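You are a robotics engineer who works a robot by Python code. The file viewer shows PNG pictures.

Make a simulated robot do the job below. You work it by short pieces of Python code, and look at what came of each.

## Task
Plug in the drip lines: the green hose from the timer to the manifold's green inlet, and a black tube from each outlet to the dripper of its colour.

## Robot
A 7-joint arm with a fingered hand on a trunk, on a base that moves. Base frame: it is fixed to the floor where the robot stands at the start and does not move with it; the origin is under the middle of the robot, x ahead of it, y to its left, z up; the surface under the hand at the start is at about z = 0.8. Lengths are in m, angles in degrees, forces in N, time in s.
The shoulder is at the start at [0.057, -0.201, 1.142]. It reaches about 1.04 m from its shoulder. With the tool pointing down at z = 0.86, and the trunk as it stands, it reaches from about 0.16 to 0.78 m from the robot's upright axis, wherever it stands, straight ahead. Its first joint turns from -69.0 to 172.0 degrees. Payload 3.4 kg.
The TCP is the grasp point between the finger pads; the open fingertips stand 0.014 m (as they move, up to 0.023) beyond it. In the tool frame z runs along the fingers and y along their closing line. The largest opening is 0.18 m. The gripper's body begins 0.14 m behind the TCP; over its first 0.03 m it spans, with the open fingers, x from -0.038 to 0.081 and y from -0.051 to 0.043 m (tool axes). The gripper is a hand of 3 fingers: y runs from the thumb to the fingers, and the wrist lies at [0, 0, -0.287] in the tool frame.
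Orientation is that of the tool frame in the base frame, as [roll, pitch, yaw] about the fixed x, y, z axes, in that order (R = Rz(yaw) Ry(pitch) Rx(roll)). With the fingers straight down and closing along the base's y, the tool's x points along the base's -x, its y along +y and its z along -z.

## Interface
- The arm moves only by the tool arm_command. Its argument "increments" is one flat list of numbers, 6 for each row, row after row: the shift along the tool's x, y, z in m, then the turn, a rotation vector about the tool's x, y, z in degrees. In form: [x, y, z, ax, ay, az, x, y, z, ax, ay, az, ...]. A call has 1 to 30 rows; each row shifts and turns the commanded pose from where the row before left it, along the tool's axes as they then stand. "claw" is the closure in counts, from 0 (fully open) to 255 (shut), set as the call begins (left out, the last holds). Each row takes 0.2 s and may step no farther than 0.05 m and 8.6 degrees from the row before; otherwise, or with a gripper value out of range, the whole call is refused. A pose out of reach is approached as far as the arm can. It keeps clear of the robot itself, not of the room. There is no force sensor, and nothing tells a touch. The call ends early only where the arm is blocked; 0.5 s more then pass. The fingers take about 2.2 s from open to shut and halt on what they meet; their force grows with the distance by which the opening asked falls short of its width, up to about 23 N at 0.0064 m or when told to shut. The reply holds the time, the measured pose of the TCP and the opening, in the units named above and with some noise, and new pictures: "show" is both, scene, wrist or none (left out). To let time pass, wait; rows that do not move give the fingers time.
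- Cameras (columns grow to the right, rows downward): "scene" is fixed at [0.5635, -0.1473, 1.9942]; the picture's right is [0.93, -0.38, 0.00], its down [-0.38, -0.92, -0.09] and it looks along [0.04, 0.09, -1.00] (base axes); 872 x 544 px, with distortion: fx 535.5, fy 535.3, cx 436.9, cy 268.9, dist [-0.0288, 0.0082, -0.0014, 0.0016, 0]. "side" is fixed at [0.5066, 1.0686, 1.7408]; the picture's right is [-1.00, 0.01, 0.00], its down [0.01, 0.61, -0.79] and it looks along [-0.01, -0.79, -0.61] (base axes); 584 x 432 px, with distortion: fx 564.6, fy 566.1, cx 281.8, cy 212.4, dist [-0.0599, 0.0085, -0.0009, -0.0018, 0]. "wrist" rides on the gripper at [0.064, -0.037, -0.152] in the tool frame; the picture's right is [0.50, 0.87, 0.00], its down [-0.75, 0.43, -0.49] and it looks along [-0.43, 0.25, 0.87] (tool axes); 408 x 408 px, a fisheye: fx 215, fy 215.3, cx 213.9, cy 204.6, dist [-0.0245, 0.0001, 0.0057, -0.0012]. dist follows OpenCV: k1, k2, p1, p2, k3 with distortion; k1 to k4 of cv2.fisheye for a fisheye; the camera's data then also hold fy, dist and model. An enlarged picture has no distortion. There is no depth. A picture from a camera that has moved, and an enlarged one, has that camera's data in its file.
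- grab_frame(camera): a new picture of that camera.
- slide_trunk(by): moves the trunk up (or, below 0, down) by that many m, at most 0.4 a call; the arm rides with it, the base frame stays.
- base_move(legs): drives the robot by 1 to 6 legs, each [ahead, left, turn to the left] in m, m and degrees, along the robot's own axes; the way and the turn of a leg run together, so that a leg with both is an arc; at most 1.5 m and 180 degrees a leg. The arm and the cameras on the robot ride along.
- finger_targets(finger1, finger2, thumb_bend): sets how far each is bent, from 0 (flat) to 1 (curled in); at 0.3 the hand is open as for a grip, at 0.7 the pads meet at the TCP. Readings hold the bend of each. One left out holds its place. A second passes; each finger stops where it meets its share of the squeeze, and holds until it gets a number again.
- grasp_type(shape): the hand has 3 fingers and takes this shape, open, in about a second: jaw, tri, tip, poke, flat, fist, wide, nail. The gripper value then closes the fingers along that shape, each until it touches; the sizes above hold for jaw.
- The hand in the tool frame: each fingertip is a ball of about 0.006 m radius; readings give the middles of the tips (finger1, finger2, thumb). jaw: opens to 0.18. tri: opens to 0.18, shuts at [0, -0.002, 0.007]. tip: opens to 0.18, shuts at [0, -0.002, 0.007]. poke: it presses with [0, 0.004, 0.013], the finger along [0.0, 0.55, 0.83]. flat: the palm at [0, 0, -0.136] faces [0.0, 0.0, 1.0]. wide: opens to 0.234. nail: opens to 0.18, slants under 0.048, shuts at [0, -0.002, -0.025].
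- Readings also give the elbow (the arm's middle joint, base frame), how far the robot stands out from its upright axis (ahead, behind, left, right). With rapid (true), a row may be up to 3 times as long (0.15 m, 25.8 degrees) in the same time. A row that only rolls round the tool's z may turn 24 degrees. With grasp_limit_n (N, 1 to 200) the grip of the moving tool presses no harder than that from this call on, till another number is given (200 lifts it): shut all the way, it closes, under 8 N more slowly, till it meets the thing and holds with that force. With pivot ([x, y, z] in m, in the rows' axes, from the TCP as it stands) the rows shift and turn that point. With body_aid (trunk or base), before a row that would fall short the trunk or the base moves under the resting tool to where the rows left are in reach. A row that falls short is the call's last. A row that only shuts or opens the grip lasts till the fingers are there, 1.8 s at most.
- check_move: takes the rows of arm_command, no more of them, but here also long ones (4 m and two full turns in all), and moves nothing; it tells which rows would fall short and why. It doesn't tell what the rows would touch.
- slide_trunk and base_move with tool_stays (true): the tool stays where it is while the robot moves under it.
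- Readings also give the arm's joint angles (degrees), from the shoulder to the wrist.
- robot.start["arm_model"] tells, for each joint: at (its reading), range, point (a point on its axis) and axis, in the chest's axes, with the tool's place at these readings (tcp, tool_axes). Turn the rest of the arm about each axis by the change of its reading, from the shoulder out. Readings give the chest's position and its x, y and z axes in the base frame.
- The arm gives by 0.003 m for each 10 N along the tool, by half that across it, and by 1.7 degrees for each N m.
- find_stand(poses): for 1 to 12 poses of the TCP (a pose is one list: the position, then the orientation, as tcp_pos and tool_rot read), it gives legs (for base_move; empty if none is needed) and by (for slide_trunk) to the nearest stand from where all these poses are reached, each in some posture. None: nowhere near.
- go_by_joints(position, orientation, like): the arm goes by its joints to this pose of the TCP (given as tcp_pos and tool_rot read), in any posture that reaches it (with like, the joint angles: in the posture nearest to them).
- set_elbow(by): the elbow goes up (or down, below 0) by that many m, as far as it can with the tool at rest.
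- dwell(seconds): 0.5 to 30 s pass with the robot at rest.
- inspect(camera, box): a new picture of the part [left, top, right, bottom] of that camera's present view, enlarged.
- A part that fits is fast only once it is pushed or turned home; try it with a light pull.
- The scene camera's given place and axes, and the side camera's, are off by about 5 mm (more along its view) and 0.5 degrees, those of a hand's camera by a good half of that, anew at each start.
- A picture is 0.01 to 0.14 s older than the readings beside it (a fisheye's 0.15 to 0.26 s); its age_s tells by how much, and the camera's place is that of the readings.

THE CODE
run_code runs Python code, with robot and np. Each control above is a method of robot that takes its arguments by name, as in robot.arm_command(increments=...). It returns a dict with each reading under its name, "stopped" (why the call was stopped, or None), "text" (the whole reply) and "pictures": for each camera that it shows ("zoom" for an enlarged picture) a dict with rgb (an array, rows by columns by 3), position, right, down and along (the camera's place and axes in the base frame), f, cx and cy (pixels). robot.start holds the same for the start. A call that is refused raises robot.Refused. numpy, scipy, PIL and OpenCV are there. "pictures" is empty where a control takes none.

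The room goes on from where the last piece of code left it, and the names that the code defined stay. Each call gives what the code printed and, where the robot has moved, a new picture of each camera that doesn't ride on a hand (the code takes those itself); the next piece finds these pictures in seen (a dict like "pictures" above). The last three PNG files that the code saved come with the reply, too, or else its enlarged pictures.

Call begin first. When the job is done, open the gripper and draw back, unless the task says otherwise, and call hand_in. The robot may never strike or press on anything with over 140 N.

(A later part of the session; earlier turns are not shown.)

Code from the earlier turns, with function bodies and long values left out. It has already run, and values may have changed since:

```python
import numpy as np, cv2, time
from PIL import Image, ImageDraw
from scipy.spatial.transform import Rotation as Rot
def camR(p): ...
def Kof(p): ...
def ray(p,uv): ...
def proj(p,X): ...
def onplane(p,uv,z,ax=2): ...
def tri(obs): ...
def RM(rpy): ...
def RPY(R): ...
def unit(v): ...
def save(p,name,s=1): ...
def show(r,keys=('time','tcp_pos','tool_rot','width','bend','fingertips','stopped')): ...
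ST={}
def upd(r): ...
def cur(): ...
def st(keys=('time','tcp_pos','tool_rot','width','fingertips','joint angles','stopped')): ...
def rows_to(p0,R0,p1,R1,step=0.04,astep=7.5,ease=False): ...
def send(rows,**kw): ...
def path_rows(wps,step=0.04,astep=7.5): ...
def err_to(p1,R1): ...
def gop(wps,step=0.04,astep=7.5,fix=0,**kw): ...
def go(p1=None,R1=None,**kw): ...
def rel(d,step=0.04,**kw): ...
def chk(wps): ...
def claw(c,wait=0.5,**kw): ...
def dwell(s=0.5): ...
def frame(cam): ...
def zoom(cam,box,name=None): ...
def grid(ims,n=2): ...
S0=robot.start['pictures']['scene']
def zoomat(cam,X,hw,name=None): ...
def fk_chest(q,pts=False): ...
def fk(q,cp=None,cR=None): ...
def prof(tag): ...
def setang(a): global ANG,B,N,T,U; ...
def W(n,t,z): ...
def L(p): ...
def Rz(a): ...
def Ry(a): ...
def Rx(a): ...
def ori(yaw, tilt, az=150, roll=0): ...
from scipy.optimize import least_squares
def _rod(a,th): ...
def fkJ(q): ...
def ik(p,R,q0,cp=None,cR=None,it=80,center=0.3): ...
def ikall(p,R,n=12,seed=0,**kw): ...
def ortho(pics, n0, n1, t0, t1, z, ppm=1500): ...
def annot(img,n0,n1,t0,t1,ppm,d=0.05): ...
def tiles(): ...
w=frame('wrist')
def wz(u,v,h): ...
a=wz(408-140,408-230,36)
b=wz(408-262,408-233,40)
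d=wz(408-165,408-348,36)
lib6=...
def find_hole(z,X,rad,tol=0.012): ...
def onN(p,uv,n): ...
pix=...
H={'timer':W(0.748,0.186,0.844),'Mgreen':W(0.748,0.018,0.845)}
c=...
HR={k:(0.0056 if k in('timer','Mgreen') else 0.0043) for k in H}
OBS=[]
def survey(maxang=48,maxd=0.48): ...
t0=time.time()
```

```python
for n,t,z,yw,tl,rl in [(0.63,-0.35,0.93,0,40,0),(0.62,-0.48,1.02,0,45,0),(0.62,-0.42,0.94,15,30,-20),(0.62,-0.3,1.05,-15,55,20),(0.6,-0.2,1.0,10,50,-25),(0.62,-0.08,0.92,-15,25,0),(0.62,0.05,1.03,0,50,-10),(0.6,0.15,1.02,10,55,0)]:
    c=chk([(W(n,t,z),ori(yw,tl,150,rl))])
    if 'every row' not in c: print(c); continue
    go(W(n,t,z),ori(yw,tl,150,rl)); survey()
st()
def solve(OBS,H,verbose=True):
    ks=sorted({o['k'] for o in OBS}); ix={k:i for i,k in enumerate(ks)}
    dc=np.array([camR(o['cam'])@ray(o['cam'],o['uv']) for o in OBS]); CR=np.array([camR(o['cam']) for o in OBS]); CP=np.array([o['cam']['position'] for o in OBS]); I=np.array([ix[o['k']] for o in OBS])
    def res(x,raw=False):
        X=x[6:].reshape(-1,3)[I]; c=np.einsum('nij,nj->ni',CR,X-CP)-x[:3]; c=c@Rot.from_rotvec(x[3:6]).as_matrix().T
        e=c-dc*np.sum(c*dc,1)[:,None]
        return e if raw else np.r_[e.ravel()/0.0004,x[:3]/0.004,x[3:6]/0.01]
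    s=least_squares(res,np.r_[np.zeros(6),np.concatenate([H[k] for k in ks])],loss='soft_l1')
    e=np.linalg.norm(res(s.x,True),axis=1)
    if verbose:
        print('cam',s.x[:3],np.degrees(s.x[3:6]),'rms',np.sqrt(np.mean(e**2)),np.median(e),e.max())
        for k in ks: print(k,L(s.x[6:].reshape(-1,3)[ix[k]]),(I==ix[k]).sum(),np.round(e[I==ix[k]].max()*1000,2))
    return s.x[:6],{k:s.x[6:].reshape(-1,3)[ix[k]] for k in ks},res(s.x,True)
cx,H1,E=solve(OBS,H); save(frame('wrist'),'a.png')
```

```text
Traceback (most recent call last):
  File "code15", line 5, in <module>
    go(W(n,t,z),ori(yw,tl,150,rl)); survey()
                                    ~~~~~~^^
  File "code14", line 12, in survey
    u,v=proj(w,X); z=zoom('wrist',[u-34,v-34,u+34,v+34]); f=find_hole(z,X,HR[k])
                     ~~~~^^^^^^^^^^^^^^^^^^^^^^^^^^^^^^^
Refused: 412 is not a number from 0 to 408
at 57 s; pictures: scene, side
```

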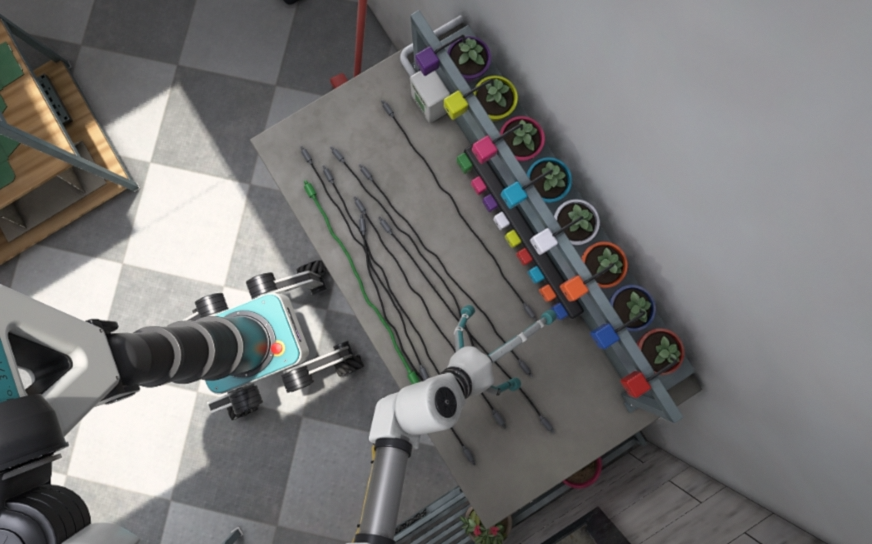

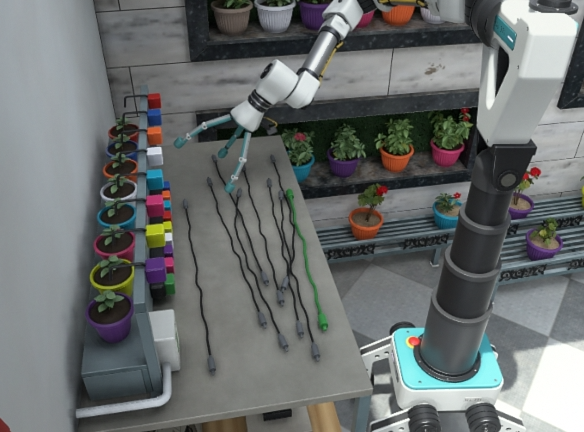

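```python
def zoom(cam,box,name=None):
    Wd,Hh={'wrist':(408,408),'scene':(872,544),'side':(584,432)}[cam]
    b=np.array(box,float)
    for i,m in ((0,Wd),(1,Hh)):
        if b[i]<0: b[i+2]-=b[i]; b[i]=0
        if b[i+2]>m: b[i]-=b[i+2]-m; b[i+2]=m
    b=np.clip(b,0,[Wd,Hh,Wd,Hh])
    p=robot.inspect(camera=cam,box=[int(round(x)) for x in b])['pictures']['zoom']
    if name: save(p,name)
    return p
survey()
for n,t,z,yw,tl,rl in [(0.62,-0.48,1.02,0,45,0),(0.62,-0.42,0.94,15,30,-20),(0.62,-0.3,1.05,-15,55,20),(0.6,-0.2,1.0,10,50,-25),(0.62,-0.08,0.92,-15,25,0),(0.62,0.05,1.03,0,50,-10),(0.6,0.15,1.02,10,55,0)]:
    c=chk([(W(n,t,z),ori(yw,tl,150,rl))])
    if 'every row' not in c: print(c); continue
    go(W(n,t,z),ori(yw,tl,150,rl)); survey()
st()
def solve(OBS,H,verbose=True):
    ks=sorted({o['k'] for o in OBS}); ix={k:i for i,k in enumerate(ks)}
    dc=np.array([camR(o['cam'])@ray(o['cam'],o['uv']) for o in OBS]); CR=np.array([camR(o['cam']) for o in OBS]); CP=np.array([o['cam']['position'] for o in OBS]); I=np.array([ix[o['k']] for o in OBS])
    def res(x,raw=False):
        X=x[6:].reshape(-1,3)[I]; c=np.einsum('nij,nj->ni',CR,X-CP)-x[:3]; c=c@Rot.from_rotvec(x[3:6]).as_matrix().T
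        e=c-dc*np.sum(c*dc,1)[:,None]
        return e if raw else np.r_[e.ravel()/0.0004,x[:3]/0.004,x[3:6]/0.01]
    s=least_squares(res,np.r_[np.zeros(6),np.concatenate([H[k] for k in ks])],loss='soft_l1')
    e=np.linalg.norm(res(s.x,True),axis=1)
    if verbose:
        print('cam',s.x[:3],np.degrees(s.x[3:6]),'rms',np.sqrt(np.mean(e**2)),np.median(e),e.max())
        for k in ks: print(k,L(s.x[6:].reshape(-1,3)[ix[k]]),(I==ix[k]).sum(),np.round(e[I==ix[k]].max()*1000,2))
    return s.x[:6],{k:s.x[6:].reshape(-1,3)[ix[k]] for k in ks},res(s.x,True)
cx,H1,E=solve(OBS,H); save(frame('wrist'),'a.png')
```

```text
[ 0.631 -0.348  0.93 ] [('Mpink', np.float64(3.1)), ('Myellow', np.float64(3.1)), ('Mred', np.float64(3.2)), ('Mcyan', np.float64(3.2)), ('Morange', np.float64(3.2)), ('Mblue', np.float64(3.1)), ('Dwhite', np.float64(3.4)), ('Dorange', np.float64(3.5)), ('Dblue', np.float64(3.5))]
OFF by [0.0044 0.2811]
[ 0.616 -0.483  1.019] [('Myellow', np.float64(3.1)), ('Mred', np.float64(2.9)), ('Morange', np.float64(3.0)), ('Mblue', np.float64(3.1)), ('Dorange', np.float64(3.3)), ('Dblue', np.float64(3.3)), ('Dred', np.float64(3.4))]
OFF by [0.0031 0.4165]
[ 0.621 -0.418  0.941] [('Mred', np.float64(2.9)), ('Mcyan', np.float64(2.9)), ('Morange', np.float64(3.0)), ('Mblue', np.float64(3.0)), ('Dwhite', np.float64(3.6)), ('Dorange', np.float64(3.7)), ('Dblue', np.float64(3.7))]
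[ 0.62  -0.3    1.051] [('Mwhite', np.float64(3.3)), ('Myellow', np.float64(3.3)), ('Mred', np.float64(3.3)), ('Mcyan', np.float64(3.3)), ('Morange', np.float64(3.3)), ('Mblue', np.float64(3.2)), ('Dwhite', np.float64(3.5)), ('Dorange', np.float64(3.5)), ('Dblue', np.float64(3.2)), ('Dred', np.float64(3.1))]
[ 0.6   -0.2    0.998] [('Mgreen', np.float64(4.5)), ('Mpink', np.float64(3.0)), ('Mpurple', np.float64(3.1)), ('Mwhite', np.float64(3.3)), ('Myellow', np.float64(3.4)), ('Mred', np.float64(3.1)), ('Mcyan', np.float64(3.3)), ('Morange', np.float64(3.2)), ('Mblue', np.float64(3.2)), ('Dpink', np.float64(3.4)), ('Dcyan', np.float64(3.2)), ('Dwhite', np.float64(3.3)), ('Dorange', np.float64(3.6)), ('Dblue', np.float64(3.6))]
[ 0.617 -0.08   0.92 ] [('Mgreen', np.float64(4.5)), ('Mpink', np.float64(2.9)), ('Mpurple', np.float64(3.1)), ('Mwhite', np.float64(3.0)), ('Myellow', np.float64(2.9)), ('Mred', np.float64(3.0)), ('Dpink', np.float64(3.9))]
[0.621 0.049 1.03 ] [('timer', np.float64(4.5)), ('Mgreen', np.float64(4.5)), ('Mpink', np.float64(3.1)), ('Mpurple', np.float64(3.2)), ('Mwhite', np.float64(3.0)), ('Myellow', np.float64(3.3)), ('Mred', np.float64(2.9)), ('Dpurple', np.float64(3.3)), ('Dyellow', np.float64(3.4)), ('Dpink', np.float64(3.4)), ('Dcyan', np.float64(3.3))]
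[0.602 0.15  1.019] [('timer', np.float64(4.7)), ('Mgreen', np.float64(4.6)), ('Mpink', np.float64(3.5)), ('Mpurple', np.float64(3.6)), ('Dpurple', np.float64(3.3)), ('Dyellow', np.float64(3.7)), ('Dcyan', np.float64(3.7))]
{'time': 72.6, 'tcp_pos': [0.568, 0.2495, 1.019], 'tool_rot': [144.2, 44.9, 154.2], 'width': 0.18, 'fingertips': [[0.0829, 0.0474, 0.0069], [-0.0835, 0.0488, 0.0081], [0.0002, -0.0968, 0.0075]], 'joint angles': [73.5, 2.3, -110.2, 104.0, 11.7, -79.7, 41.7], 'stopped': None}
cam [-0.0027  0.0036 -0.0018] [-0.7897 -0.1839 -0.3524] rms 0.0008129392400000822 0.0005406303928748966 0.002336247278548048
Dblue [ 0.7468 -0.4244  1.0319] 6 0.64
Dcyan [ 0.7477 -0.1252  1.0323] 5 0.7
Dorange [ 0.7475 -0.3251  1.032 ] 5 0.63
Dpink [ 0.7498 -0.0251  1.0323] 5 0.86
Dpurple [0.7517 0.1761 1.0322] 4 1.4
Dred [ 0.7474 -0.5243  1.0316] 2 0.06
Dwhite [ 0.748  -0.2256  1.032 ] 6 0.74
Dyellow [0.7535 0.0759 1.0318] 5 1.63
Mblue [ 0.7458 -0.3658  0.8427] 6 1.03
Mcyan [ 0.7468 -0.2741  0.8421] 5 1.14
Mgreen [0.7493 0.0156 0.8405] 8 1.97
Morange [ 0.746  -0.3199  0.8426] 6 1.06
Mpink [ 0.747  -0.0442  0.842 ] 9 1.42
Mpurple [ 0.7467 -0.0902  0.842 ] 8 1.49
Mred [ 0.7466 -0.2281  0.8421] 11 1.33
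Mwhite [ 0.7477 -0.1362  0.8411] 8 2.34
Myellow [ 0.7463 -0.1822  0.8425] 8 1.1
timer [0.7515 0.1876 0.8389] 5 1.64
at 73 s; pictures: scene, side, a.png
```

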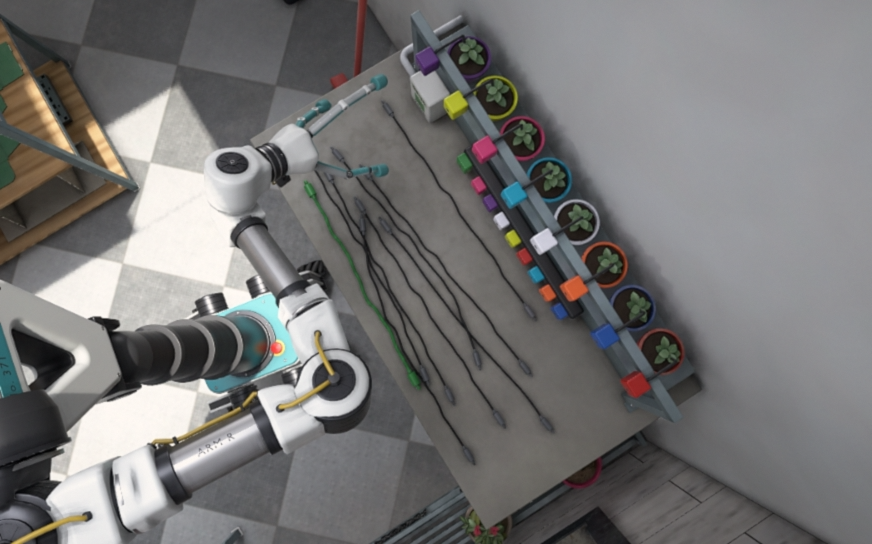

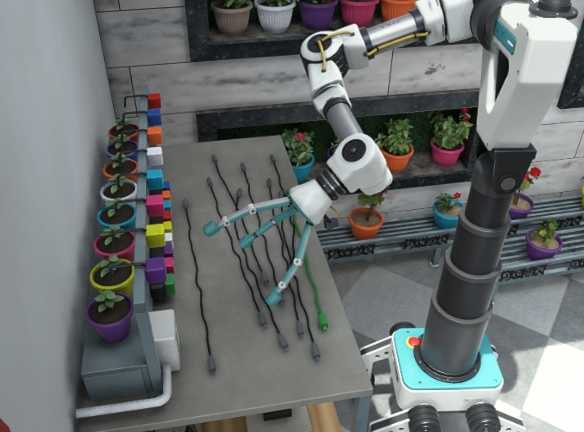

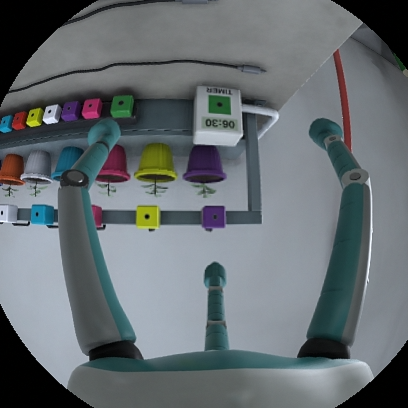

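```python
MC=['pink','purple','white','yellow','red','cyan','orange','blue']; DC=['purple','yellow','pink','cyan','white','orange','blue','red']
def model(y):
    a,nM,nD,nT,zM,zD,zT,tM,dM,tD,dD,tG,tT,nG=y; Bm=Rz(a); h={'timer':Bm@[nT,tT,zT],'Mgreen':Bm@[nG,tG,zM]}
    for i,c in enumerate(MC): h['M'+c]=Bm@[nM,tM-dM*i,zM]
    for i,c in enumerate(DC): h['D'+c]=Bm@[nD,tD-dD*i,zD]
    return h
def solve2(OBS,y0,sp=0.0007,sr=0.002):
    ts=sorted({round(o['t']) for o in OBS}); V=np.array([ts.index(round(o['t'])) for o in OBS])
    dc=np.array([camR(o['cam'])@ray(o['cam'],o['uv']) for o in OBS]); CR=np.array([camR(o['cam']) for o in OBS]); CP=np.array([o['cam']['position'] for o in OBS])
    def res(x,raw=False):
        h=model(x[6:20]); X=np.array([h[o['k']] for o in OBS]); v=x[20:].reshape(-1,6)
        c=np.einsum('nij,nj->ni',CR,X-CP)-x[:3]-v[V,:3]; c=Rot.from_rotvec(x[3:6]+v[V,3:]).apply(c)
        e=c-dc*np.sum(c*dc,1)[:,None]
        return e if raw else np.r_[e.ravel()/0.0001,x[:3]/0.004,x[3:6]/0.01,(v[:,:3]/sp).ravel(),(v[:,3:]/sr).ravel()]
    s=least_squares(res,np.r_[np.zeros(6),y0,np.zeros(6*len(ts))],loss='soft_l1',x_scale='jac')
    e=np.linalg.norm(res(s.x,True),axis=1); cov=np.linalg.inv(s.jac.T@s.jac); sd=np.sqrt(np.diag(cov))
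    print('cam',s.x[:3],np.degrees(s.x[3:6]),'sd',sd[:3],np.degrees(sd[3:6]),'rms',np.sqrt(np.mean(e**2)),np.median(e),e.max()); print(s.x[6:20]); print(sd[6:20])
    v=s.x[20:].reshape(-1,6); print(np.c_[v[:,:3]*1000,np.degrees(v[:,3:])].round(2))
    return s.x
y0=[9.73,.747,.747,.747,.842,1.032,.842,-.044,.046,.176,.1,.016,.187,.747]
xs=solve2(OBS,y0)
for o in OBS[::14]: print(o['R'].T@(o['cam']['position']-o['p']), np.degrees(Rot.from_matrix(camR(o['cam'])@o['R']).as_rotvec()))
```

```text
cam [-0.0021  0.0018 -0.0031] [-0.3889 -0.3244 -0.2705] sd [0.0012 0.0011 0.0014] [0.1315 0.0656 0.0378] rms 5.77325915951286e-05 4.94853347028481e-05 0.00013642459964577862
[ 9.8126  0.7463  0.7469  0.7461  0.8424  1.0326  0.8425 -0.0436  0.046   0.1756  0.1001  0.0155  0.1855  0.7464]
[0.0611 0.0015 0.0014 0.0015 0.0014 0.0014 0.0014 0.0013 0.0001 0.0014 0.0001 0.0013 0.0014 0.0015]
[[-1.36 -0.26 -0.09 -0.04 -0.04  0.01]
 [-2.73  0.35 -0.57  0.12  0.03 -0.01]
 [ 1.44  0.61 -0.05  0.01  0.01  0.02]
 [ 0.29  0.16  0.7  -0.01 -0.01  0.03]
 [ 0.1   0.71  1.86 -0.01  0.03 -0.03]
 [-0.39 -0.37 -0.08  0.03  0.01 -0.  ]
 [-0.3   0.31 -0.04  0.01  0.05  0.02]
 [-0.58 -0.51 -0.07 -0.01 -0.01  0.03]
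 [ 0.51 -0.81 -1.07  0.05 -0.02 -0.02]
 [ 0.36  0.74 -0.19  0.03  0.06  0.  ]
 [ 0.31 -0.53  1.36 -0.06  0.02 -0.01]
 [ 0.39 -0.04 -1.32 -0.04 -0.1  -0.02]
 [-0.04 -0.21  0.34 -0.08 -0.07 -0.04]]
[ 0.0657 -0.0342 -0.1515] [ 26.6932  15.5649 -58.5842]
[ 0.0658 -0.0379 -0.1511] [ 26.7874  15.2934 -58.7136]
[ 0.0647 -0.037  -0.152 ] [ 26.7824  15.4349 -58.608 ]
[ 0.0645 -0.0367 -0.1512] [ 26.6893  15.3914 -58.6602]
[ 0.0651 -0.0358 -0.1508] [ 26.7472  15.4012 -58.7074]
[ 0.0633 -0.0374 -0.1505] [ 26.6687  15.4969 -58.5939]
[ 0.0651 -0.0362 -0.1513] [ 26.823   15.286  -58.5277]
[ 0.0639 -0.0353 -0.1507] [ 26.5507  15.5543 -58.6707]
at 73 s; pictures: none, as the robot has not moved
```

```python
H=model(xs[6:20]); CX=xs[:6].copy(); setang(xs[6])
def fixcam(z):
    z=dict(z); Rc=camR(z); z['position']=np.array(z['position'])+Rc.T@CX[:3]; Rn=Rot.from_rotvec(CX[3:6]).as_matrix()@Rc
    z['right'],z['down'],z['along']=Rn; return z
def campos(keys):
    obs=[];w=fixcam(frame('wrist'))
    for k in keys:
        u,v=proj(w,H[k]); z=fixcam(zoom('wrist',[u-34,v-34,u+34,v+34])); f=find_hole(z,H[k],HR[k])
        if f is not None: obs.append((k,camR(z)@ray(z,f[0])))
    Rc=camR(w);p0=w['position']
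    def res(x):
        c=Rot.from_rotvec(x[3:]).apply((np.array([H[k] for k,_ in obs])-p0-x[:3])@Rc.T); d=np.array([d for _,d in obs])
        return np.r_[(c-d*np.sum(c*d,1)[:,None]).ravel()/0.0001,x[3:]/0.001]
    s=least_squares(res,np.zeros(6),x_scale='jac'); return p0,p0+s.x[:3],np.degrees(s.x[3:]),len(obs)
keys=['timer','Mgreen','Mpink','Dpurple','Dyellow','Dcyan']
base=None
for d in [(0,0,0),(0,0,0),(0.002,0,0),(0.002,0,0),(0,0.002,0),(0,-0.002,0),(0,0,-0.002),(0,0,0.002),(0,-0.02,0),(0,0.02,0)]:
    rel(B@np.array(d,float)); a=L(cur()[0]); dwell(); b=L(cur()[0]); g,tr,ro,n=campos(keys); f=L(fk(ST['joint angles'])[0])
    if base is None: base=(b,L(g),L(tr),f)
    print(d,'tcp',((a-base[0])*1000).round(1),((b-base[0])*1000).round(1),'camgiven',((L(g)-base[1])*1000).round(1),'camtrue',((L(tr)-base[2])*1000).round(1),ro.round(2),'fk',((f-base[3])*1000).round(1),n)
save(frame('wrist'),'a.png')
```

```text
(0, 0, 0) tcp [-0.1  0.1 -0.1] [0. 0. 0.] camgiven [0. 0. 0.] camtrue [0. 0. 0.] [-0.05 -0.04 -0.03] fk [0. 0. 0.] 6
(0, 0, 0) tcp [0. 0. 0.] [0.  0.1 0. ] camgiven [ 0.   0.1 -0. ] camtrue [-0.  0.  0.] [-0.05 -0.06 -0.03] fk [-0.2 -0.1 -0.4] 6
(0.002, 0, 0) tcp [ 1.  -0.6  0.4] [ 1.1 -0.5  0.6] camgiven [ 2.2 -0.1  0.9] camtrue [2.1 0.6 0.6] [-0.02  0.   -0.01] fk [ 1.2  1.  -0.5] 6
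(0.002, 0, 0) tcp [2.6 0.7 0.5] [2.6 0.9 0.6] camgiven [4.2 0.5 0.8] camtrue [3.3 1.6 0.8] [-0.   -0.02 -0.01] fk [ 2.1  2.3 -0.4] 6
(0, 0.002, 0) tcp [ 3.6  3.3 -0.7] [ 3.6  3.3 -0.6] camgiven [ 4.   4.1 -1.2] camtrue [ 3.8  3.9 -0.2] [ 0.01 -0.01  0.01] fk [ 3.5  4.  -1. ] 6
(0, -0.002, 0) tcp [ 3.4  2.5 -0.5] [ 3.5  2.1 -0.4] camgiven [ 3.1  2.7 -0.9] camtrue [ 3.4  2.  -0.2] [-0.   -0.01 -0.08] fk [ 3.2  2.1 -0.9] 6
(0, 0, -0.002) tcp [ 4.2  2.3 -1.6] [ 4.1  1.8 -1.7] camgiven [ 4.1  3.  -2.3] camtrue [ 4.   2.7 -1.3] [ 0.06 -0.04 -0.08] fk [ 3.2  2.7 -2.2] 6
(0, 0, 0.002) tcp [4.  3.6 1.2] [3.9 3.8 1.4] camgiven [3.2 2.4 0.3] camtrue [3.8 2.8 1.1] [ 0.01 -0.   -0.02] fk [ 2.9  2.9 -0.2] 6
(0, -0.02, 0) tcp [  3.6 -18.    0.4] [  5.2 -18.2   0.2] camgiven [  5.3 -18.4  -0.9] camtrue [  5.  -17.8   0.3] [-0.02  0.05  0.01] fk [  4.4 -16.3   1. ] 6
(0, 0.02, 0) tcp [ 5.2  2.6 -1.4] [ 3.6  1.6 -0.9] camgiven [ 4.4  1.4 -1. ] camtrue [ 4.2  1.2 -0.3] [0.04 0.05 0.05] fk [ 3.4  2.5 -1.1] 6
at 83 s; pictures: scene, side, a.png
```

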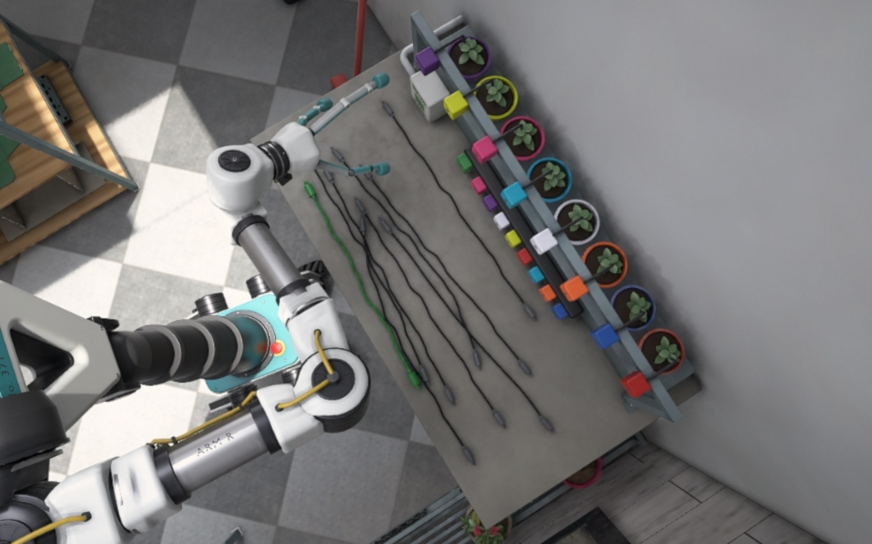

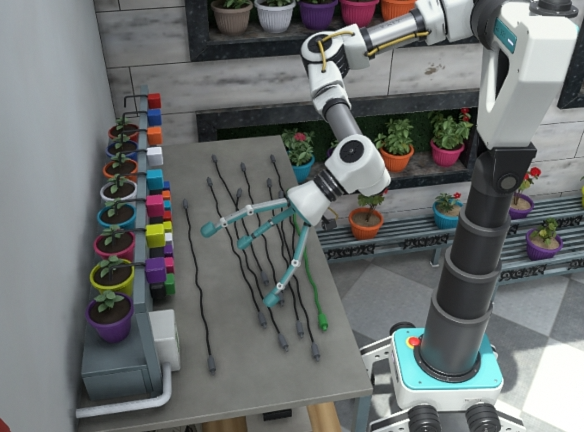

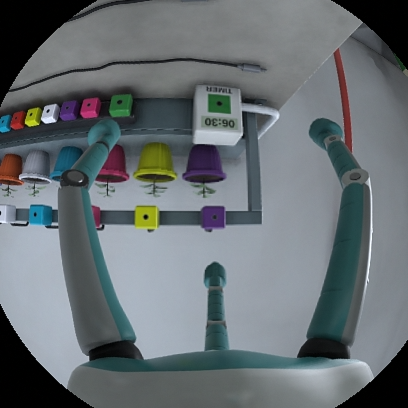

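```python
lib7=r'''
CMD={}
def rebase(): p,R=cur(); CMD['p']=p; CMD['R']=R
def cmd(): return CMD['p'].copy(),CMD['R'].copy()
def blend(a=0.3):
    p,R=cur(); CMD['p']=CMD['p']+a*(p-CMD['p']); CMD['R']=CMD['R']@Rot.from_rotvec(a*Rot.from_matrix(CMD['R'].T@R).as_rotvec()).as_matrix()
def path_rows(wps,step=0.04,astep=7.5):
    p,R=cmd(); rows=[]
    for q,Q in wps:
        q=p if q is None else np.array(q,float); Q=R if Q is None else Q
        rows+=rows_to(p,R,q,Q,step,astep); p,R=q,Q
    return rows,p,R
class Short(Exception): pass
def gop(wps,step=0.04,astep=7.5,free=True,**kw):
    rows,p1,R1=path_rows(wps,step,astep)
    r=send(rows,**kw); CMD['p']=p1; CMD['R']=R1
    e=err_to(p1,R1); txt=r.get('text','')
    if r.get('stopped') or 'short' in txt or (free and (e[0]>0.008 or e[1]>3)):
        print('OFF by',np.round(e,4)); print(txt); rebase(); raise Short()
    if free: blend(0.15)
    return r
def go(p1=None,R1=None,**kw): return gop([(p1,R1)],**kw)
def rel(d,step=0.04,**kw): return gop([(CMD['p']+B@np.array(d,float),None)],step=step,**kw)
def dev(): return (L(cur()[0]-CMD['p'])*1000).round(1)
def tips(): p,R=cur(); return np.array([p+R@t for t in ST['fingertips']])
'''
open('lib7.py','w').write(lib7); exec(lib7); rebase()
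claw(200,wait=0)
gop([(W(0.62,0.08,0.95),ori(0,0)),(W(0.635,0.08,0.83),None)]); dwell(); st(); print(dev())
for z in np.arange(0.822,0.803,-0.002):
    go(W(0.635,0.08,z),free=False); dwell(0.5); print(round(z,3),dev(),ST['fingertips'],ST['width'])
    if dev()[2]>2.5 or min(t[2] for t in ST['fingertips'])<0.003: break
a=zoomat('side',cur()[0],49); b=wz(214,195,60); save(grid([a,b]),'a.png',1.3)
```

```text
{'time': 90.4, 'tcp_pos': [0.611, 0.1876, 0.8324], 'tool_rot': [-179.8, 0.3, 159.7], 'width': 0.04, 'fingertips': [[0.0227, 0.0131, 0.0065], [-0.0218, 0.0121, 0.0069], [-0.0002, -0.0262, 0.0077]], 'joint angles': [67.9, -17.6, -95.5, 38.9, 74.7, -74.8, -10.1], 'stopped': None}
[-0.8  0.6  2.1]
0.822 [-1.2  1.   1. ] [[0.0227, 0.0131, 0.0065], [-0.0218, 0.0121, 0.0069], [-0.0002, -0.0262, 0.0077]] 0.04
0.82 [ 0.4 -0.6  1.3] [[0.0227, 0.0131, 0.0065], [-0.0218, 0.0121, 0.0069], [-0.0002, -0.0262, 0.0077]] 0.04
0.818 [-0.8  1.7 -0.2] [[0.0227, 0.0131, 0.0065], [-0.0218, 0.0121, 0.0069], [-0.0002, -0.0262, 0.0077]] 0.04
0.816 [0.7 0.6 1.2] [[0.0227, 0.0131, 0.0065], [-0.0218, 0.0121, 0.0069], [-0.0002, -0.0262, 0.0077]] 0.04
0.814 [0.4 1.2 0.6] [[0.0227, 0.0131, 0.0065], [-0.0218, 0.0121, 0.0069], [-0.0002, -0.0262, 0.0077]] 0.0399
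0.812 [-0.2  1.1  1.3] [[0.0223, 0.0128, 0.0073], [-0.0218, 0.0121, 0.0069], [-0.0002, -0.0262, 0.0077]] 0.0399
0.81 [0.2 0.6 3.4] [[0.0232, 0.0128, 0.0071], [-0.0218, 0.0121, 0.0069], [-0.0002, -0.0262, 0.0077]] 0.0399
at 98 s; pictures: scene, side, a.png
```

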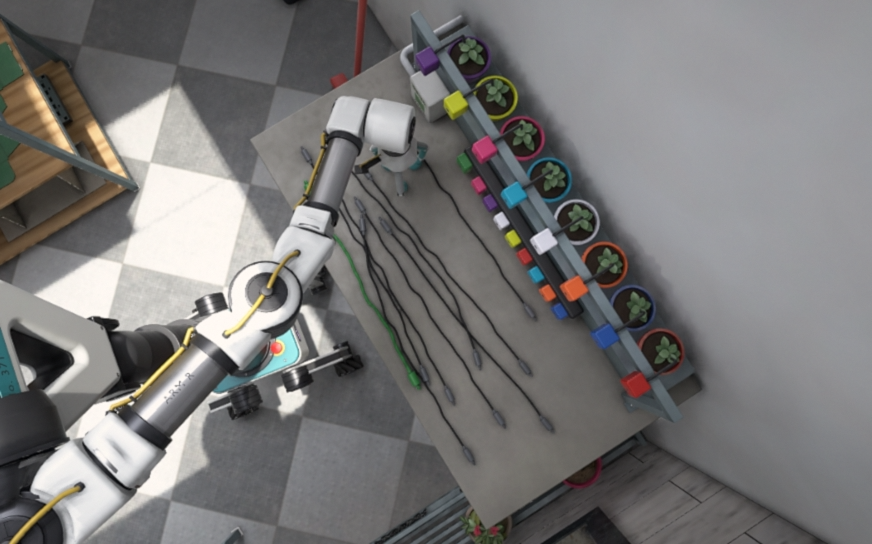

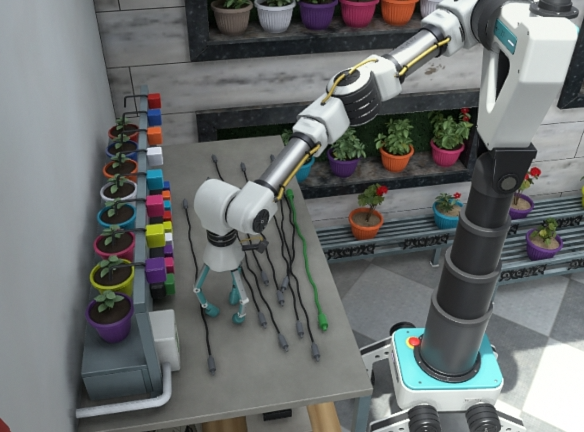

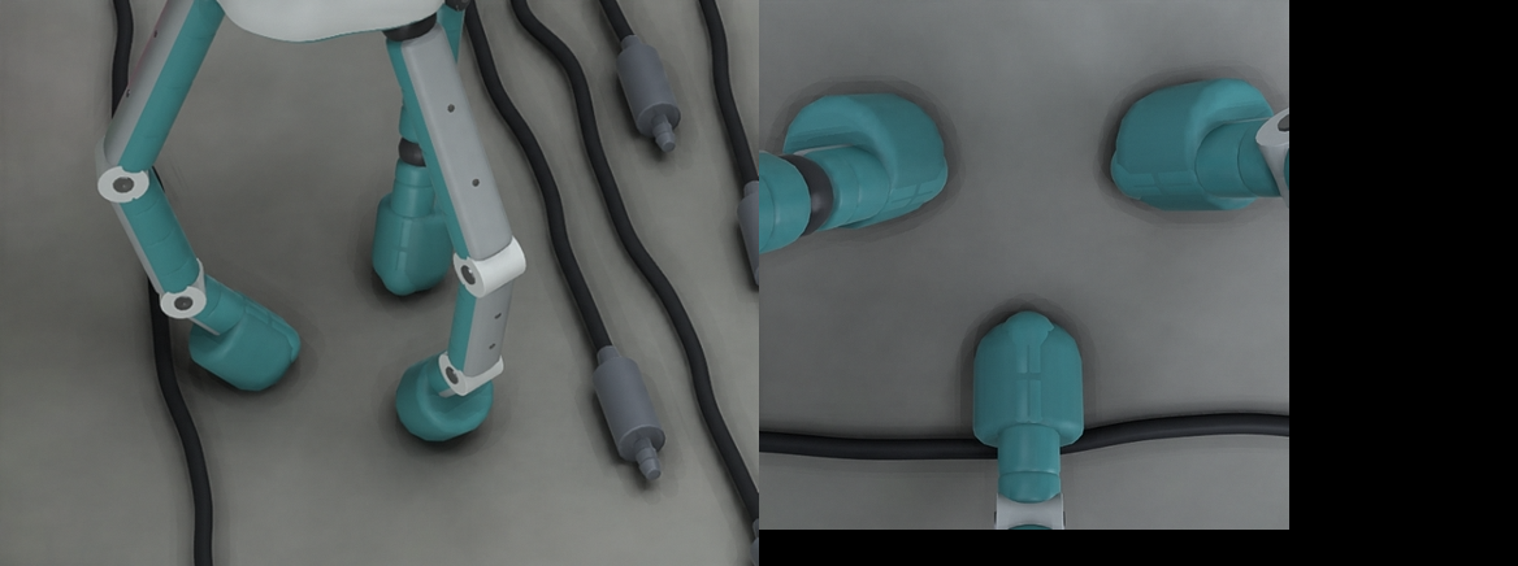

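```python
for z in [0.808,0.806,0.808,0.810,0.812,0.814,0.82]:
    go(W(0.635,0.08,z),free=False); dwell(0.5); print(round(z,3),dev(),ST['fingertips'],ST['width'],fixcam(frame('wrist'))['position'][2]-0.152)
    if z==0.806: a=zoomat('side',cur()[0],49); b=wz(214,195,60)
save(grid([a,b]),'a.png',1.3)
```

```text
0.808 [0.3 1.5 6.5] [[0.0233, 0.0119, 0.0069], [-0.022, 0.0119, 0.0064], [-0.0002, -0.0262, 0.0077]] 0.0397 0.8161074015992252
0.806 [0.7 1.8 8.9] [[0.0233, 0.0119, 0.0069], [-0.022, 0.0119, 0.0064], [0.0002, -0.0256, 0.0067]] 0.0385 0.8166015593707361
0.808 [0.2 1.5 6.8] [[0.0205, 0.0137, 0.008], [-0.0217, 0.0127, 0.0064], [0.0002, -0.0256, 0.0067]] 0.0385 0.8167037702409687
0.81 [0.6 1.5 4.5] [[0.0227, 0.0144, 0.0076], [-0.0214, 0.0135, 0.0068], [0.0002, -0.0256, 0.0067]] 0.0395 0.816514371392419
0.812 [1.8 0.7 3.6] [[0.023, 0.0128, 0.0084], [-0.0236, 0.0142, 0.0085], [0.0002, -0.0256, 0.0067]] 0.0394 0.8170174336645243
0.814 [0.7 0.8 0.4] [[0.0223, 0.0121, 0.0071], [-0.0208, 0.0123, 0.0071], [0.0002, -0.0256, 0.0067]] 0.0389 0.8174143335170462
0.82 [-1.1  0.5  1.5] [[0.0216, 0.0135, 0.0069], [-0.0225, 0.0126, 0.0069], [0.0002, -0.0256, 0.0067]] 0.0397 0.8245098728898712
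at 107 s; pictures: scene, side, a.png
```

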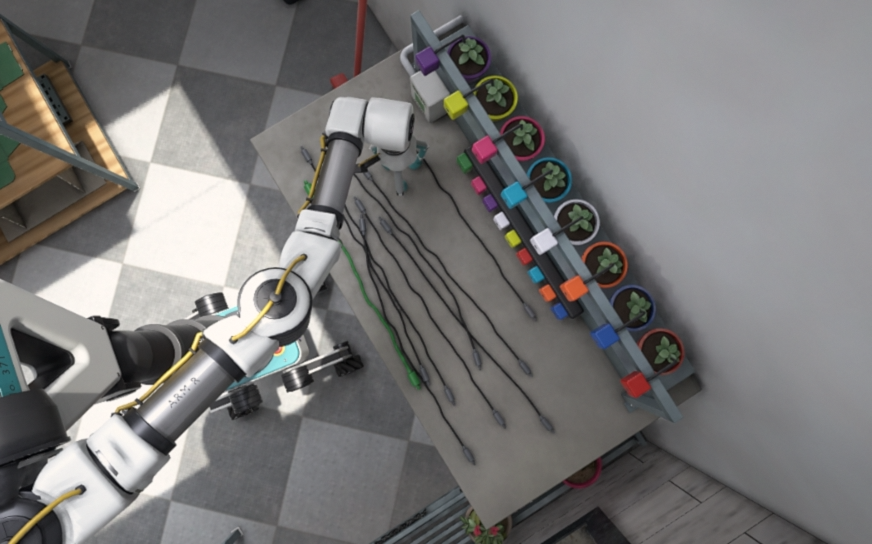

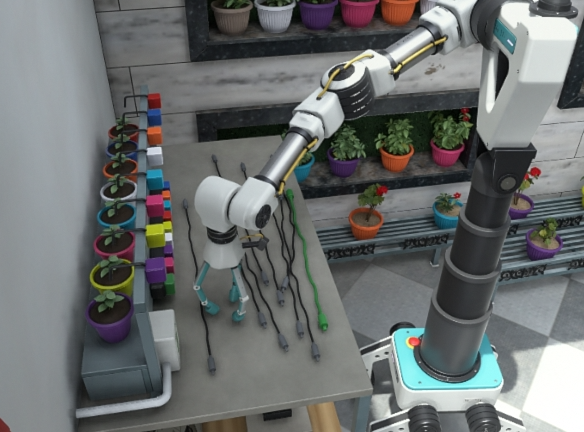

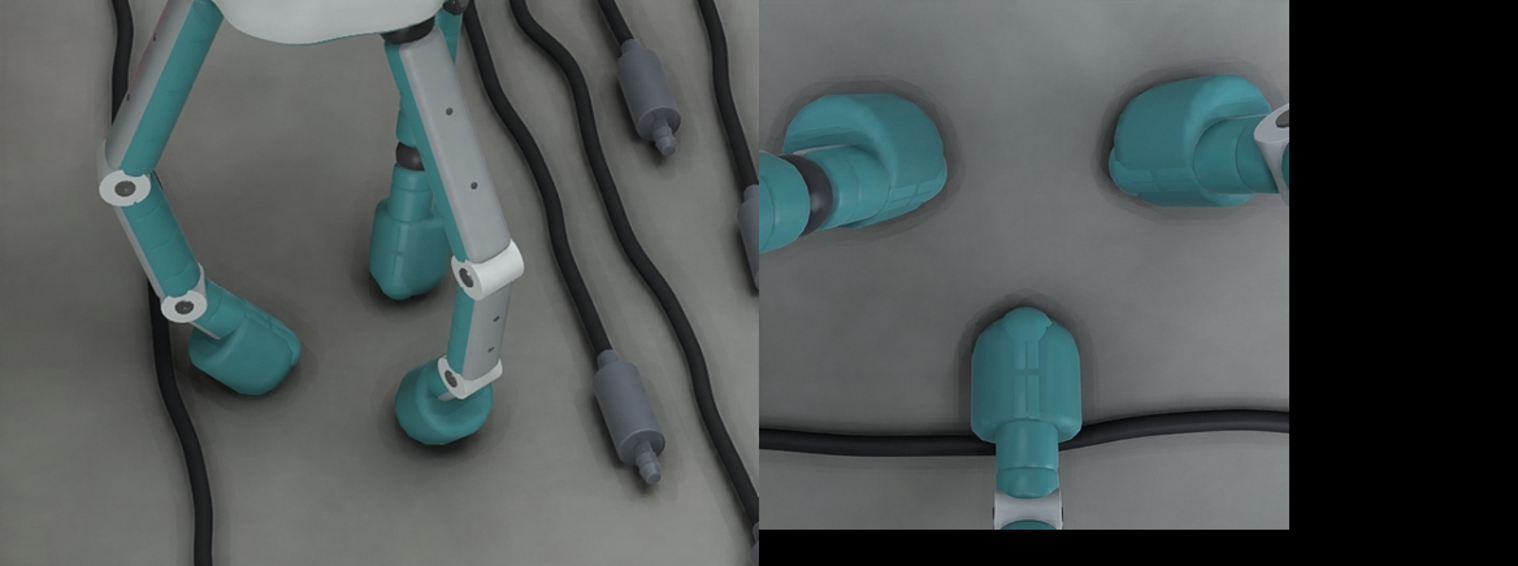

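```python
go(W(0.58,0.12,1.0),ori(0,0))
def ft(**kw):
    r=upd(robot.finger_targets(**kw)); return r
ft(finger1=0.5,thumb_bend=0.5,finger2=0.5); print(ST['bend'],ST['fingertips'],ST['width'])
ims=[]
for b in [0.7,0.75,0.8,0.85,0.9,1.0]:
    ft(finger2=b); dwell(); print(b,ST['bend'],ST['fingertips'],ST['width']); ims.append(zoomat('side',cur()[0]+[0,0,0.05],70))
save(grid(ims,3),'a.png',0.9)
```

```text
[0.5, 0.5, 0.5] [[0.0434, 0.0261, 0.0083], [-0.0444, 0.0248, 0.0074], [0.0, -0.0508, 0.0066]] 0.0732
0.7 [0.5, 0.7, 0.5] [[0.044, 0.0243, 0.0068], [-0.0066, 0.0031, 0.0068], [0.0, -0.0508, 0.0066]] 0.0735
0.75 [0.5, 0.75, 0.5] [[0.044, 0.0243, 0.0068], [0.0074, -0.0034, -0.0018], [0.0, -0.0508, 0.0066]] 0.0735
0.8 [0.5, 0.8, 0.5] [[0.044, 0.0243, 0.0068], [0.0182, -0.01, -0.0145], [0.0, -0.0508, 0.0066]] 0.0735
0.85 [0.5, 0.85, 0.5] [[0.044, 0.0243, 0.0068], [0.0261, -0.0151, -0.0263], [0.0, -0.0508, 0.0066]] 0.0735
0.9 [0.5, 0.9, 0.5] [[0.044, 0.0243, 0.0068], [0.0331, -0.0192, -0.0408], [0.0, -0.0508, 0.0066]] 0.0735
1.0 [0.5, 1.0, 0.5] [[0.044, 0.0243, 0.0068], [0.038, -0.0215, -0.0705], [0.0, -0.0508, 0.0066]] 0.0735
at 120 s; pictures: scene, side, a.png
```

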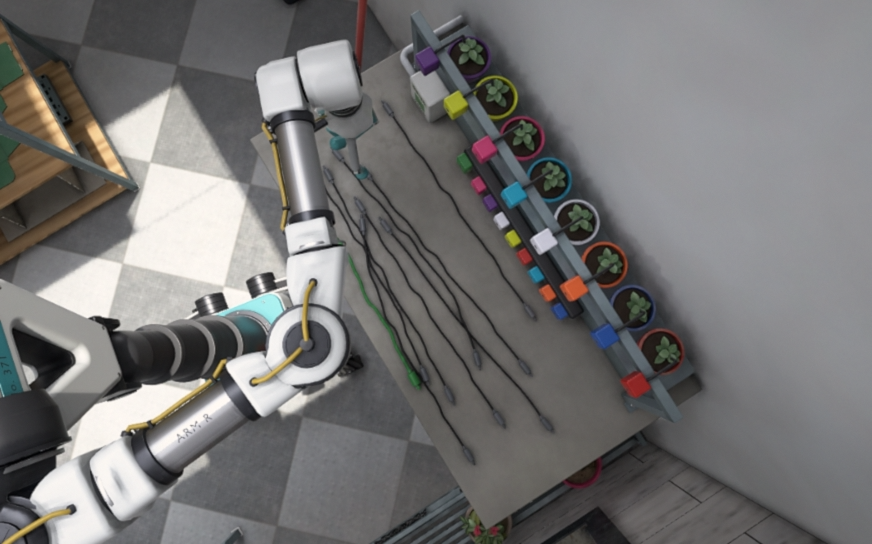

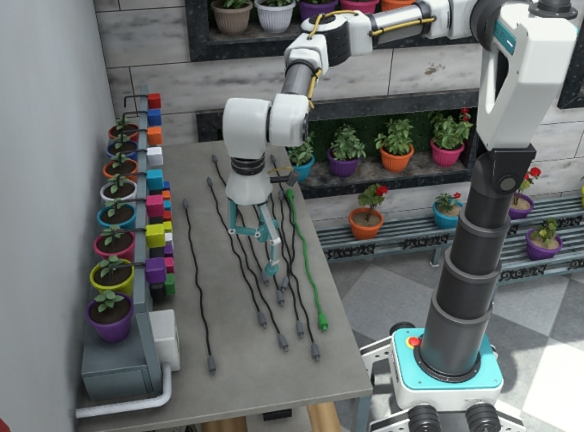

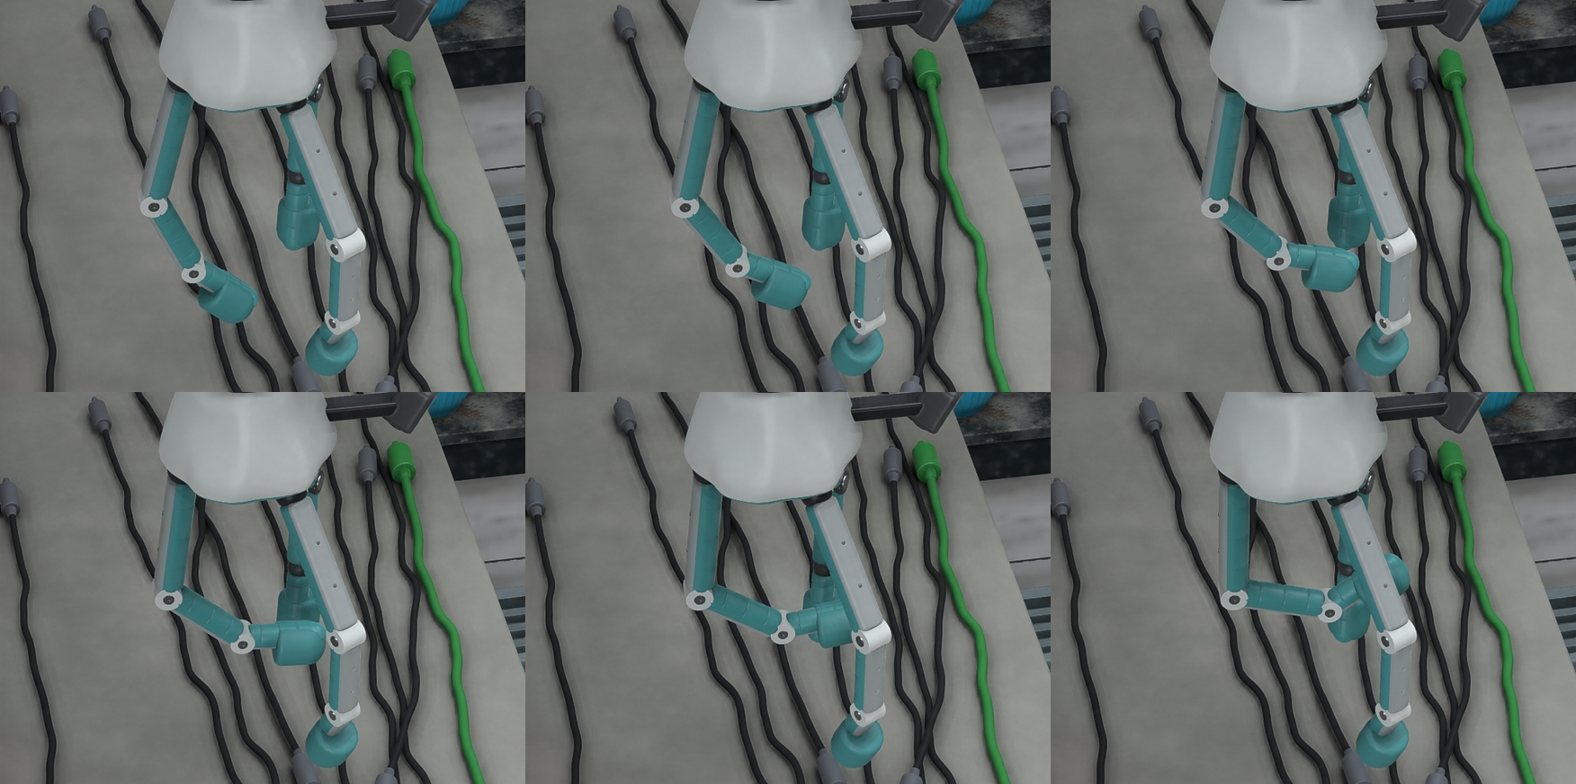

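```python
lib8=r'''
PL={'k':dict(R=0.0075,Lb=0.028,Ln=0.011,rn=0.0032,Lr=0.008,rr=0.004),'g':dict(R=0.010,Lb=0.030,Ln=0.011,rn=0.0045,Lr=0.008,rr=0.005)}
def basis(a):
    a=unit(a);u=unit(np.cross(a,[0.1,0.2,1]));return a,u,np.cross(a,u)
def circ(c,a,r,n=48):
    a,u,v=basis(a);th=np.linspace(0,2*np.pi,n);return c+r*(np.outer(np.cos(th),u)+np.outer(np.sin(th),v))
def drawplug(img,z,sh,a,kind='k',col='yellow',s=1):
    # sh: middle of the front shoulder
    P=PL[kind];im=Image.fromarray(img);d=ImageDraw.Draw(im);a=unit(a)
    for (x0,r0,x1,r1) in [(-P['Lb'],P['R'],0,P['R']),(0,P['rn'],P['Ln'],P['rn']*0.7),(-P['Lb']-P['Lr'],P['rr']*.8,-P['Lb'],P['rr'])]:
        pts=np.vstack([proj(z,circ(sh+a*x0,a,r0)),proj(z,circ(sh+a*x1,a,r1))]); pts=(pts+.5)*s-.5
        h=cv2.convexHull(pts.astype(np.float32))[:,0]; d.line([tuple(q) for q in np.vstack([h,h[:1]])],fill=col)
    return np.array(im)
def big(z,s): return np.array(Image.fromarray(z['rgb']).resize((int(z['rgb'].shape[1]*s),int(z['rgb'].shape[0]*s)),Image.BICUBIC))
def wz(u,v,h): return fixcam(zoom('wrist',[u-h,v-h,u+h,v+h]))
def wzat(X,h):
    u,v=proj(fixcam(frame('wrist')),X); return wz(u,v,h)
'''
open('lib8.py','w').write(lib8); exec(lib8)
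ims=[]
def virt(az,tau):
    p,R=cur(); f=np.array([np.cos(np.radians(az)),np.sin(np.radians(az)),0]); a=f*np.cos(np.radians(tau))+np.array([0,0,1.])*np.sin(np.radians(tau))
    dn=-f*np.sin(np.radians(tau))+np.array([0,0,1.])*np.cos(np.radians(tau))
    c=f*0.0075+[0,0,0.007]+dn*0.004
    z=wzat(p+R@(c+a*0.005),60); ims.append(drawplug(big(z,1.4),z,p+R@(c+a*0.017),R@a,s=1.4))
ft(finger2=0.86); ft(finger1=0.665,thumb_bend=0.665); print(ST['bend'],ST['fingertips'],ST['width']); virt(-30,20); virt(-30,40)
ft(finger1=0.5,thumb_bend=0.5); ft(finger2=0.5); ft(thumb_bend=1.0); ft(finger1=0.665,finger2=0.665);  print(ST['bend'],ST['fingertips'],ST['width']); virt(90,20); virt(90,40)
save(grid(ims),'a.png')
```

```text
[0.66, 0.86, 0.66] [[0.0126, 0.0085, 0.0081], [0.0283, -0.0154, -0.0293], [-0.001, -0.0146, 0.0075]] 0.0122
[0.66, 0.66, 1.0] [[0.014, 0.0081, 0.0065], [-0.0135, 0.0085, 0.0073], [0.0002, 0.0536, -0.0382]] 0.0507
at 127 s; pictures: scene, side, a.png
```

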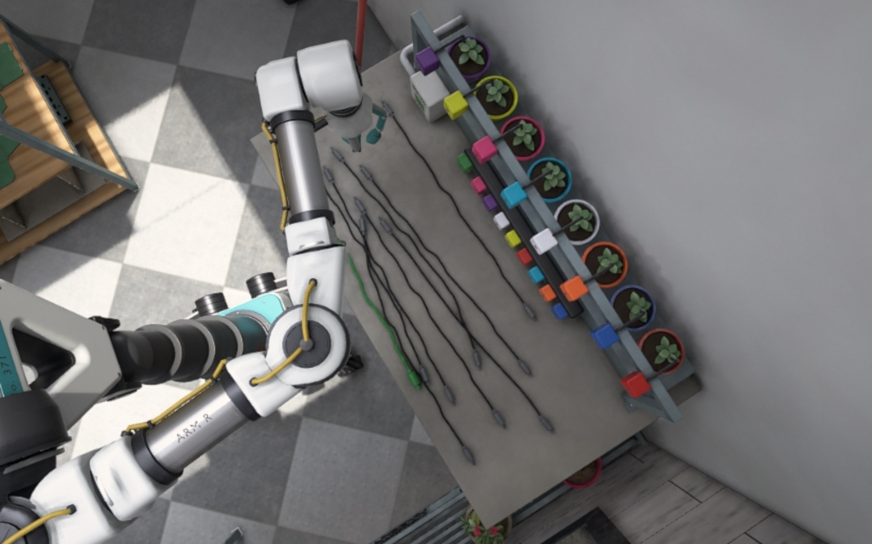

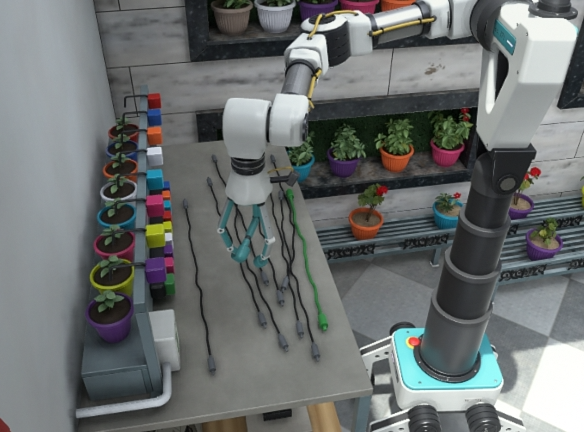

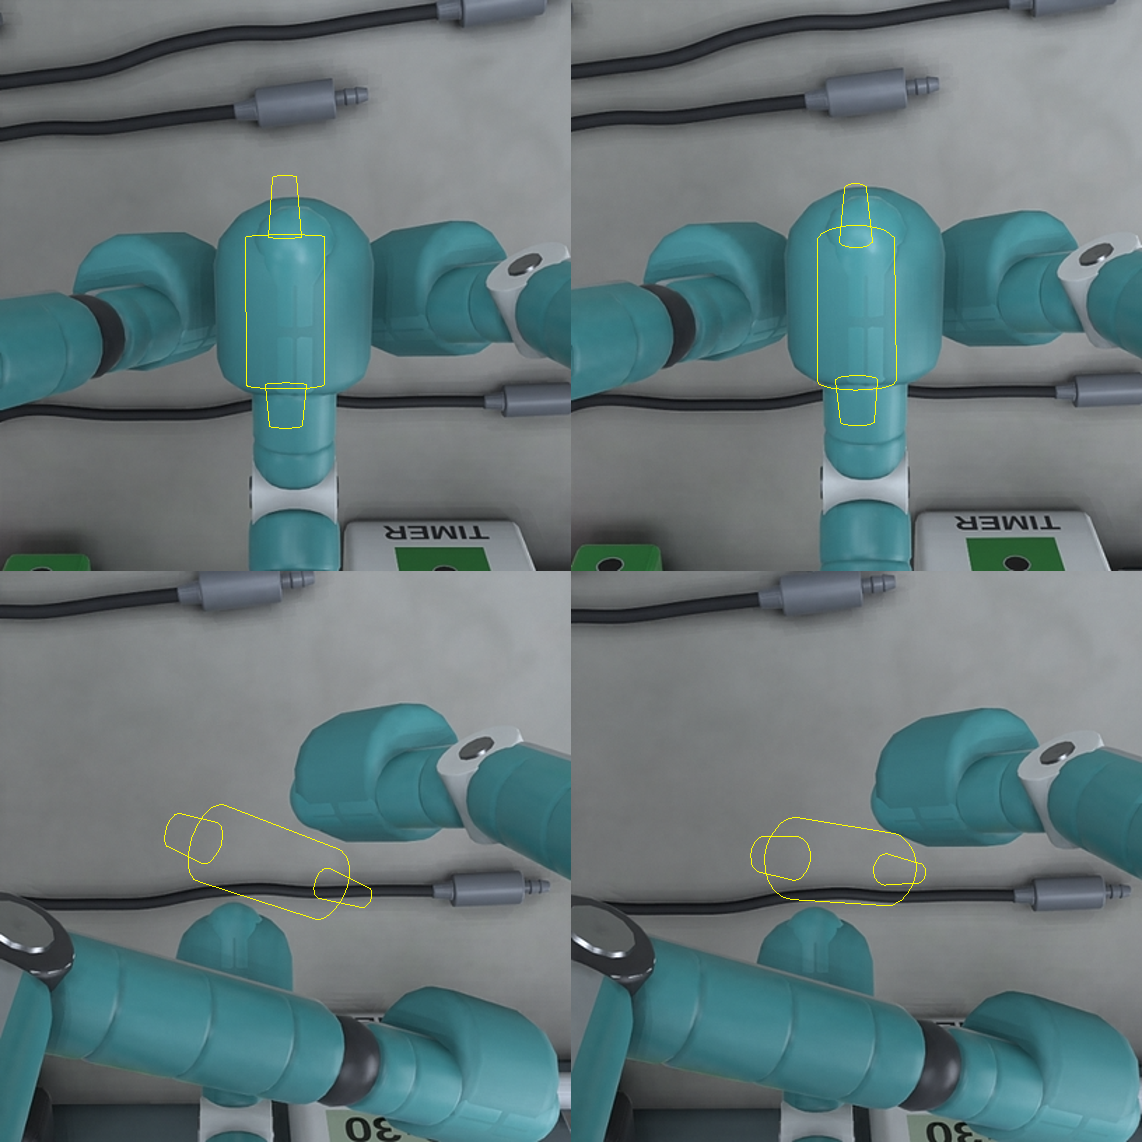

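```python
AZ=210; FT=np.array([np.cos(np.radians(AZ)),np.sin(np.radians(AZ)),0]); PC=FT*0.0078+np.array([0,0,0.007])
def pp(Xl,yaw,tau,roll=0):
    R=ori(yaw,tau,AZ,roll); return W(*Xl)-R@PC,R
def pinchpt(): p,R=cur(); return p+R@PC
ft(finger1=0.5,finger2=0.5); ft(thumb_bend=0.5); ft(finger1=1.0); ft(finger2=0.63,thumb_bend=0.63); print(ST['bend'],ST['fingertips'])
wps=[pp((0.6,-0.1,1.0),0,30),pp((0.6,-0.35,0.98),-60,35),pp((0.64,-0.43,0.87),-86,35)]
print(chk(wps))
for p,R in [pp((0.44,0.16,0.8),90,35),pp((0.64,-0.43,0.8),-86,35),pp((0.73,0.186,0.842),0,35),pp((0.73,0.176,1.033),0,35),pp((0.73,-0.525,1.033),0,35),pp((0.43,-0.53,0.8),-90,35)]:
    q,e,P=ik(p,R,ST['joint angles']); print(q.round(),round(e,4),P[3].round(2))
```

```text
[0.95, 0.63, 0.63] [[-0.0391, -0.0219, -0.0541], [-0.0186, 0.0107, 0.007], [0.0004, -0.0215, 0.0085]]
every row is in reach
fingertips at the last pose, as now bent (base frame): [[0.703, -0.309, 0.943], [0.723, -0.312, 0.874], [0.686, -0.321, 0.873]]
[  58.   16. -102.   97.   65.  -42. -136.] 0.0 [ 0.34 -0.28  1.15]
[ 56.  15. -83.  49.  34. -84.   1.] 0.0 [ 0.34 -0.27  1.15]
[  58.  -23. -100.   33.   33.  -54.  -46.] 0.0708 [ 0.31 -0.02  1.17]
[ 77. -15. -94.  65.  44. -75. -43.] 0.0 [ 0.37 -0.07  1.27]
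[  70.   51.  -73.   78.   67.  -55. -102.] 0.0 [ 0.27 -0.48  1.28]
[ 49.  52. -89.  98.  34. -89.  20.] 0.0 [ 0.22 -0.48  1.18]
at 133 s; pictures: scene, side
```

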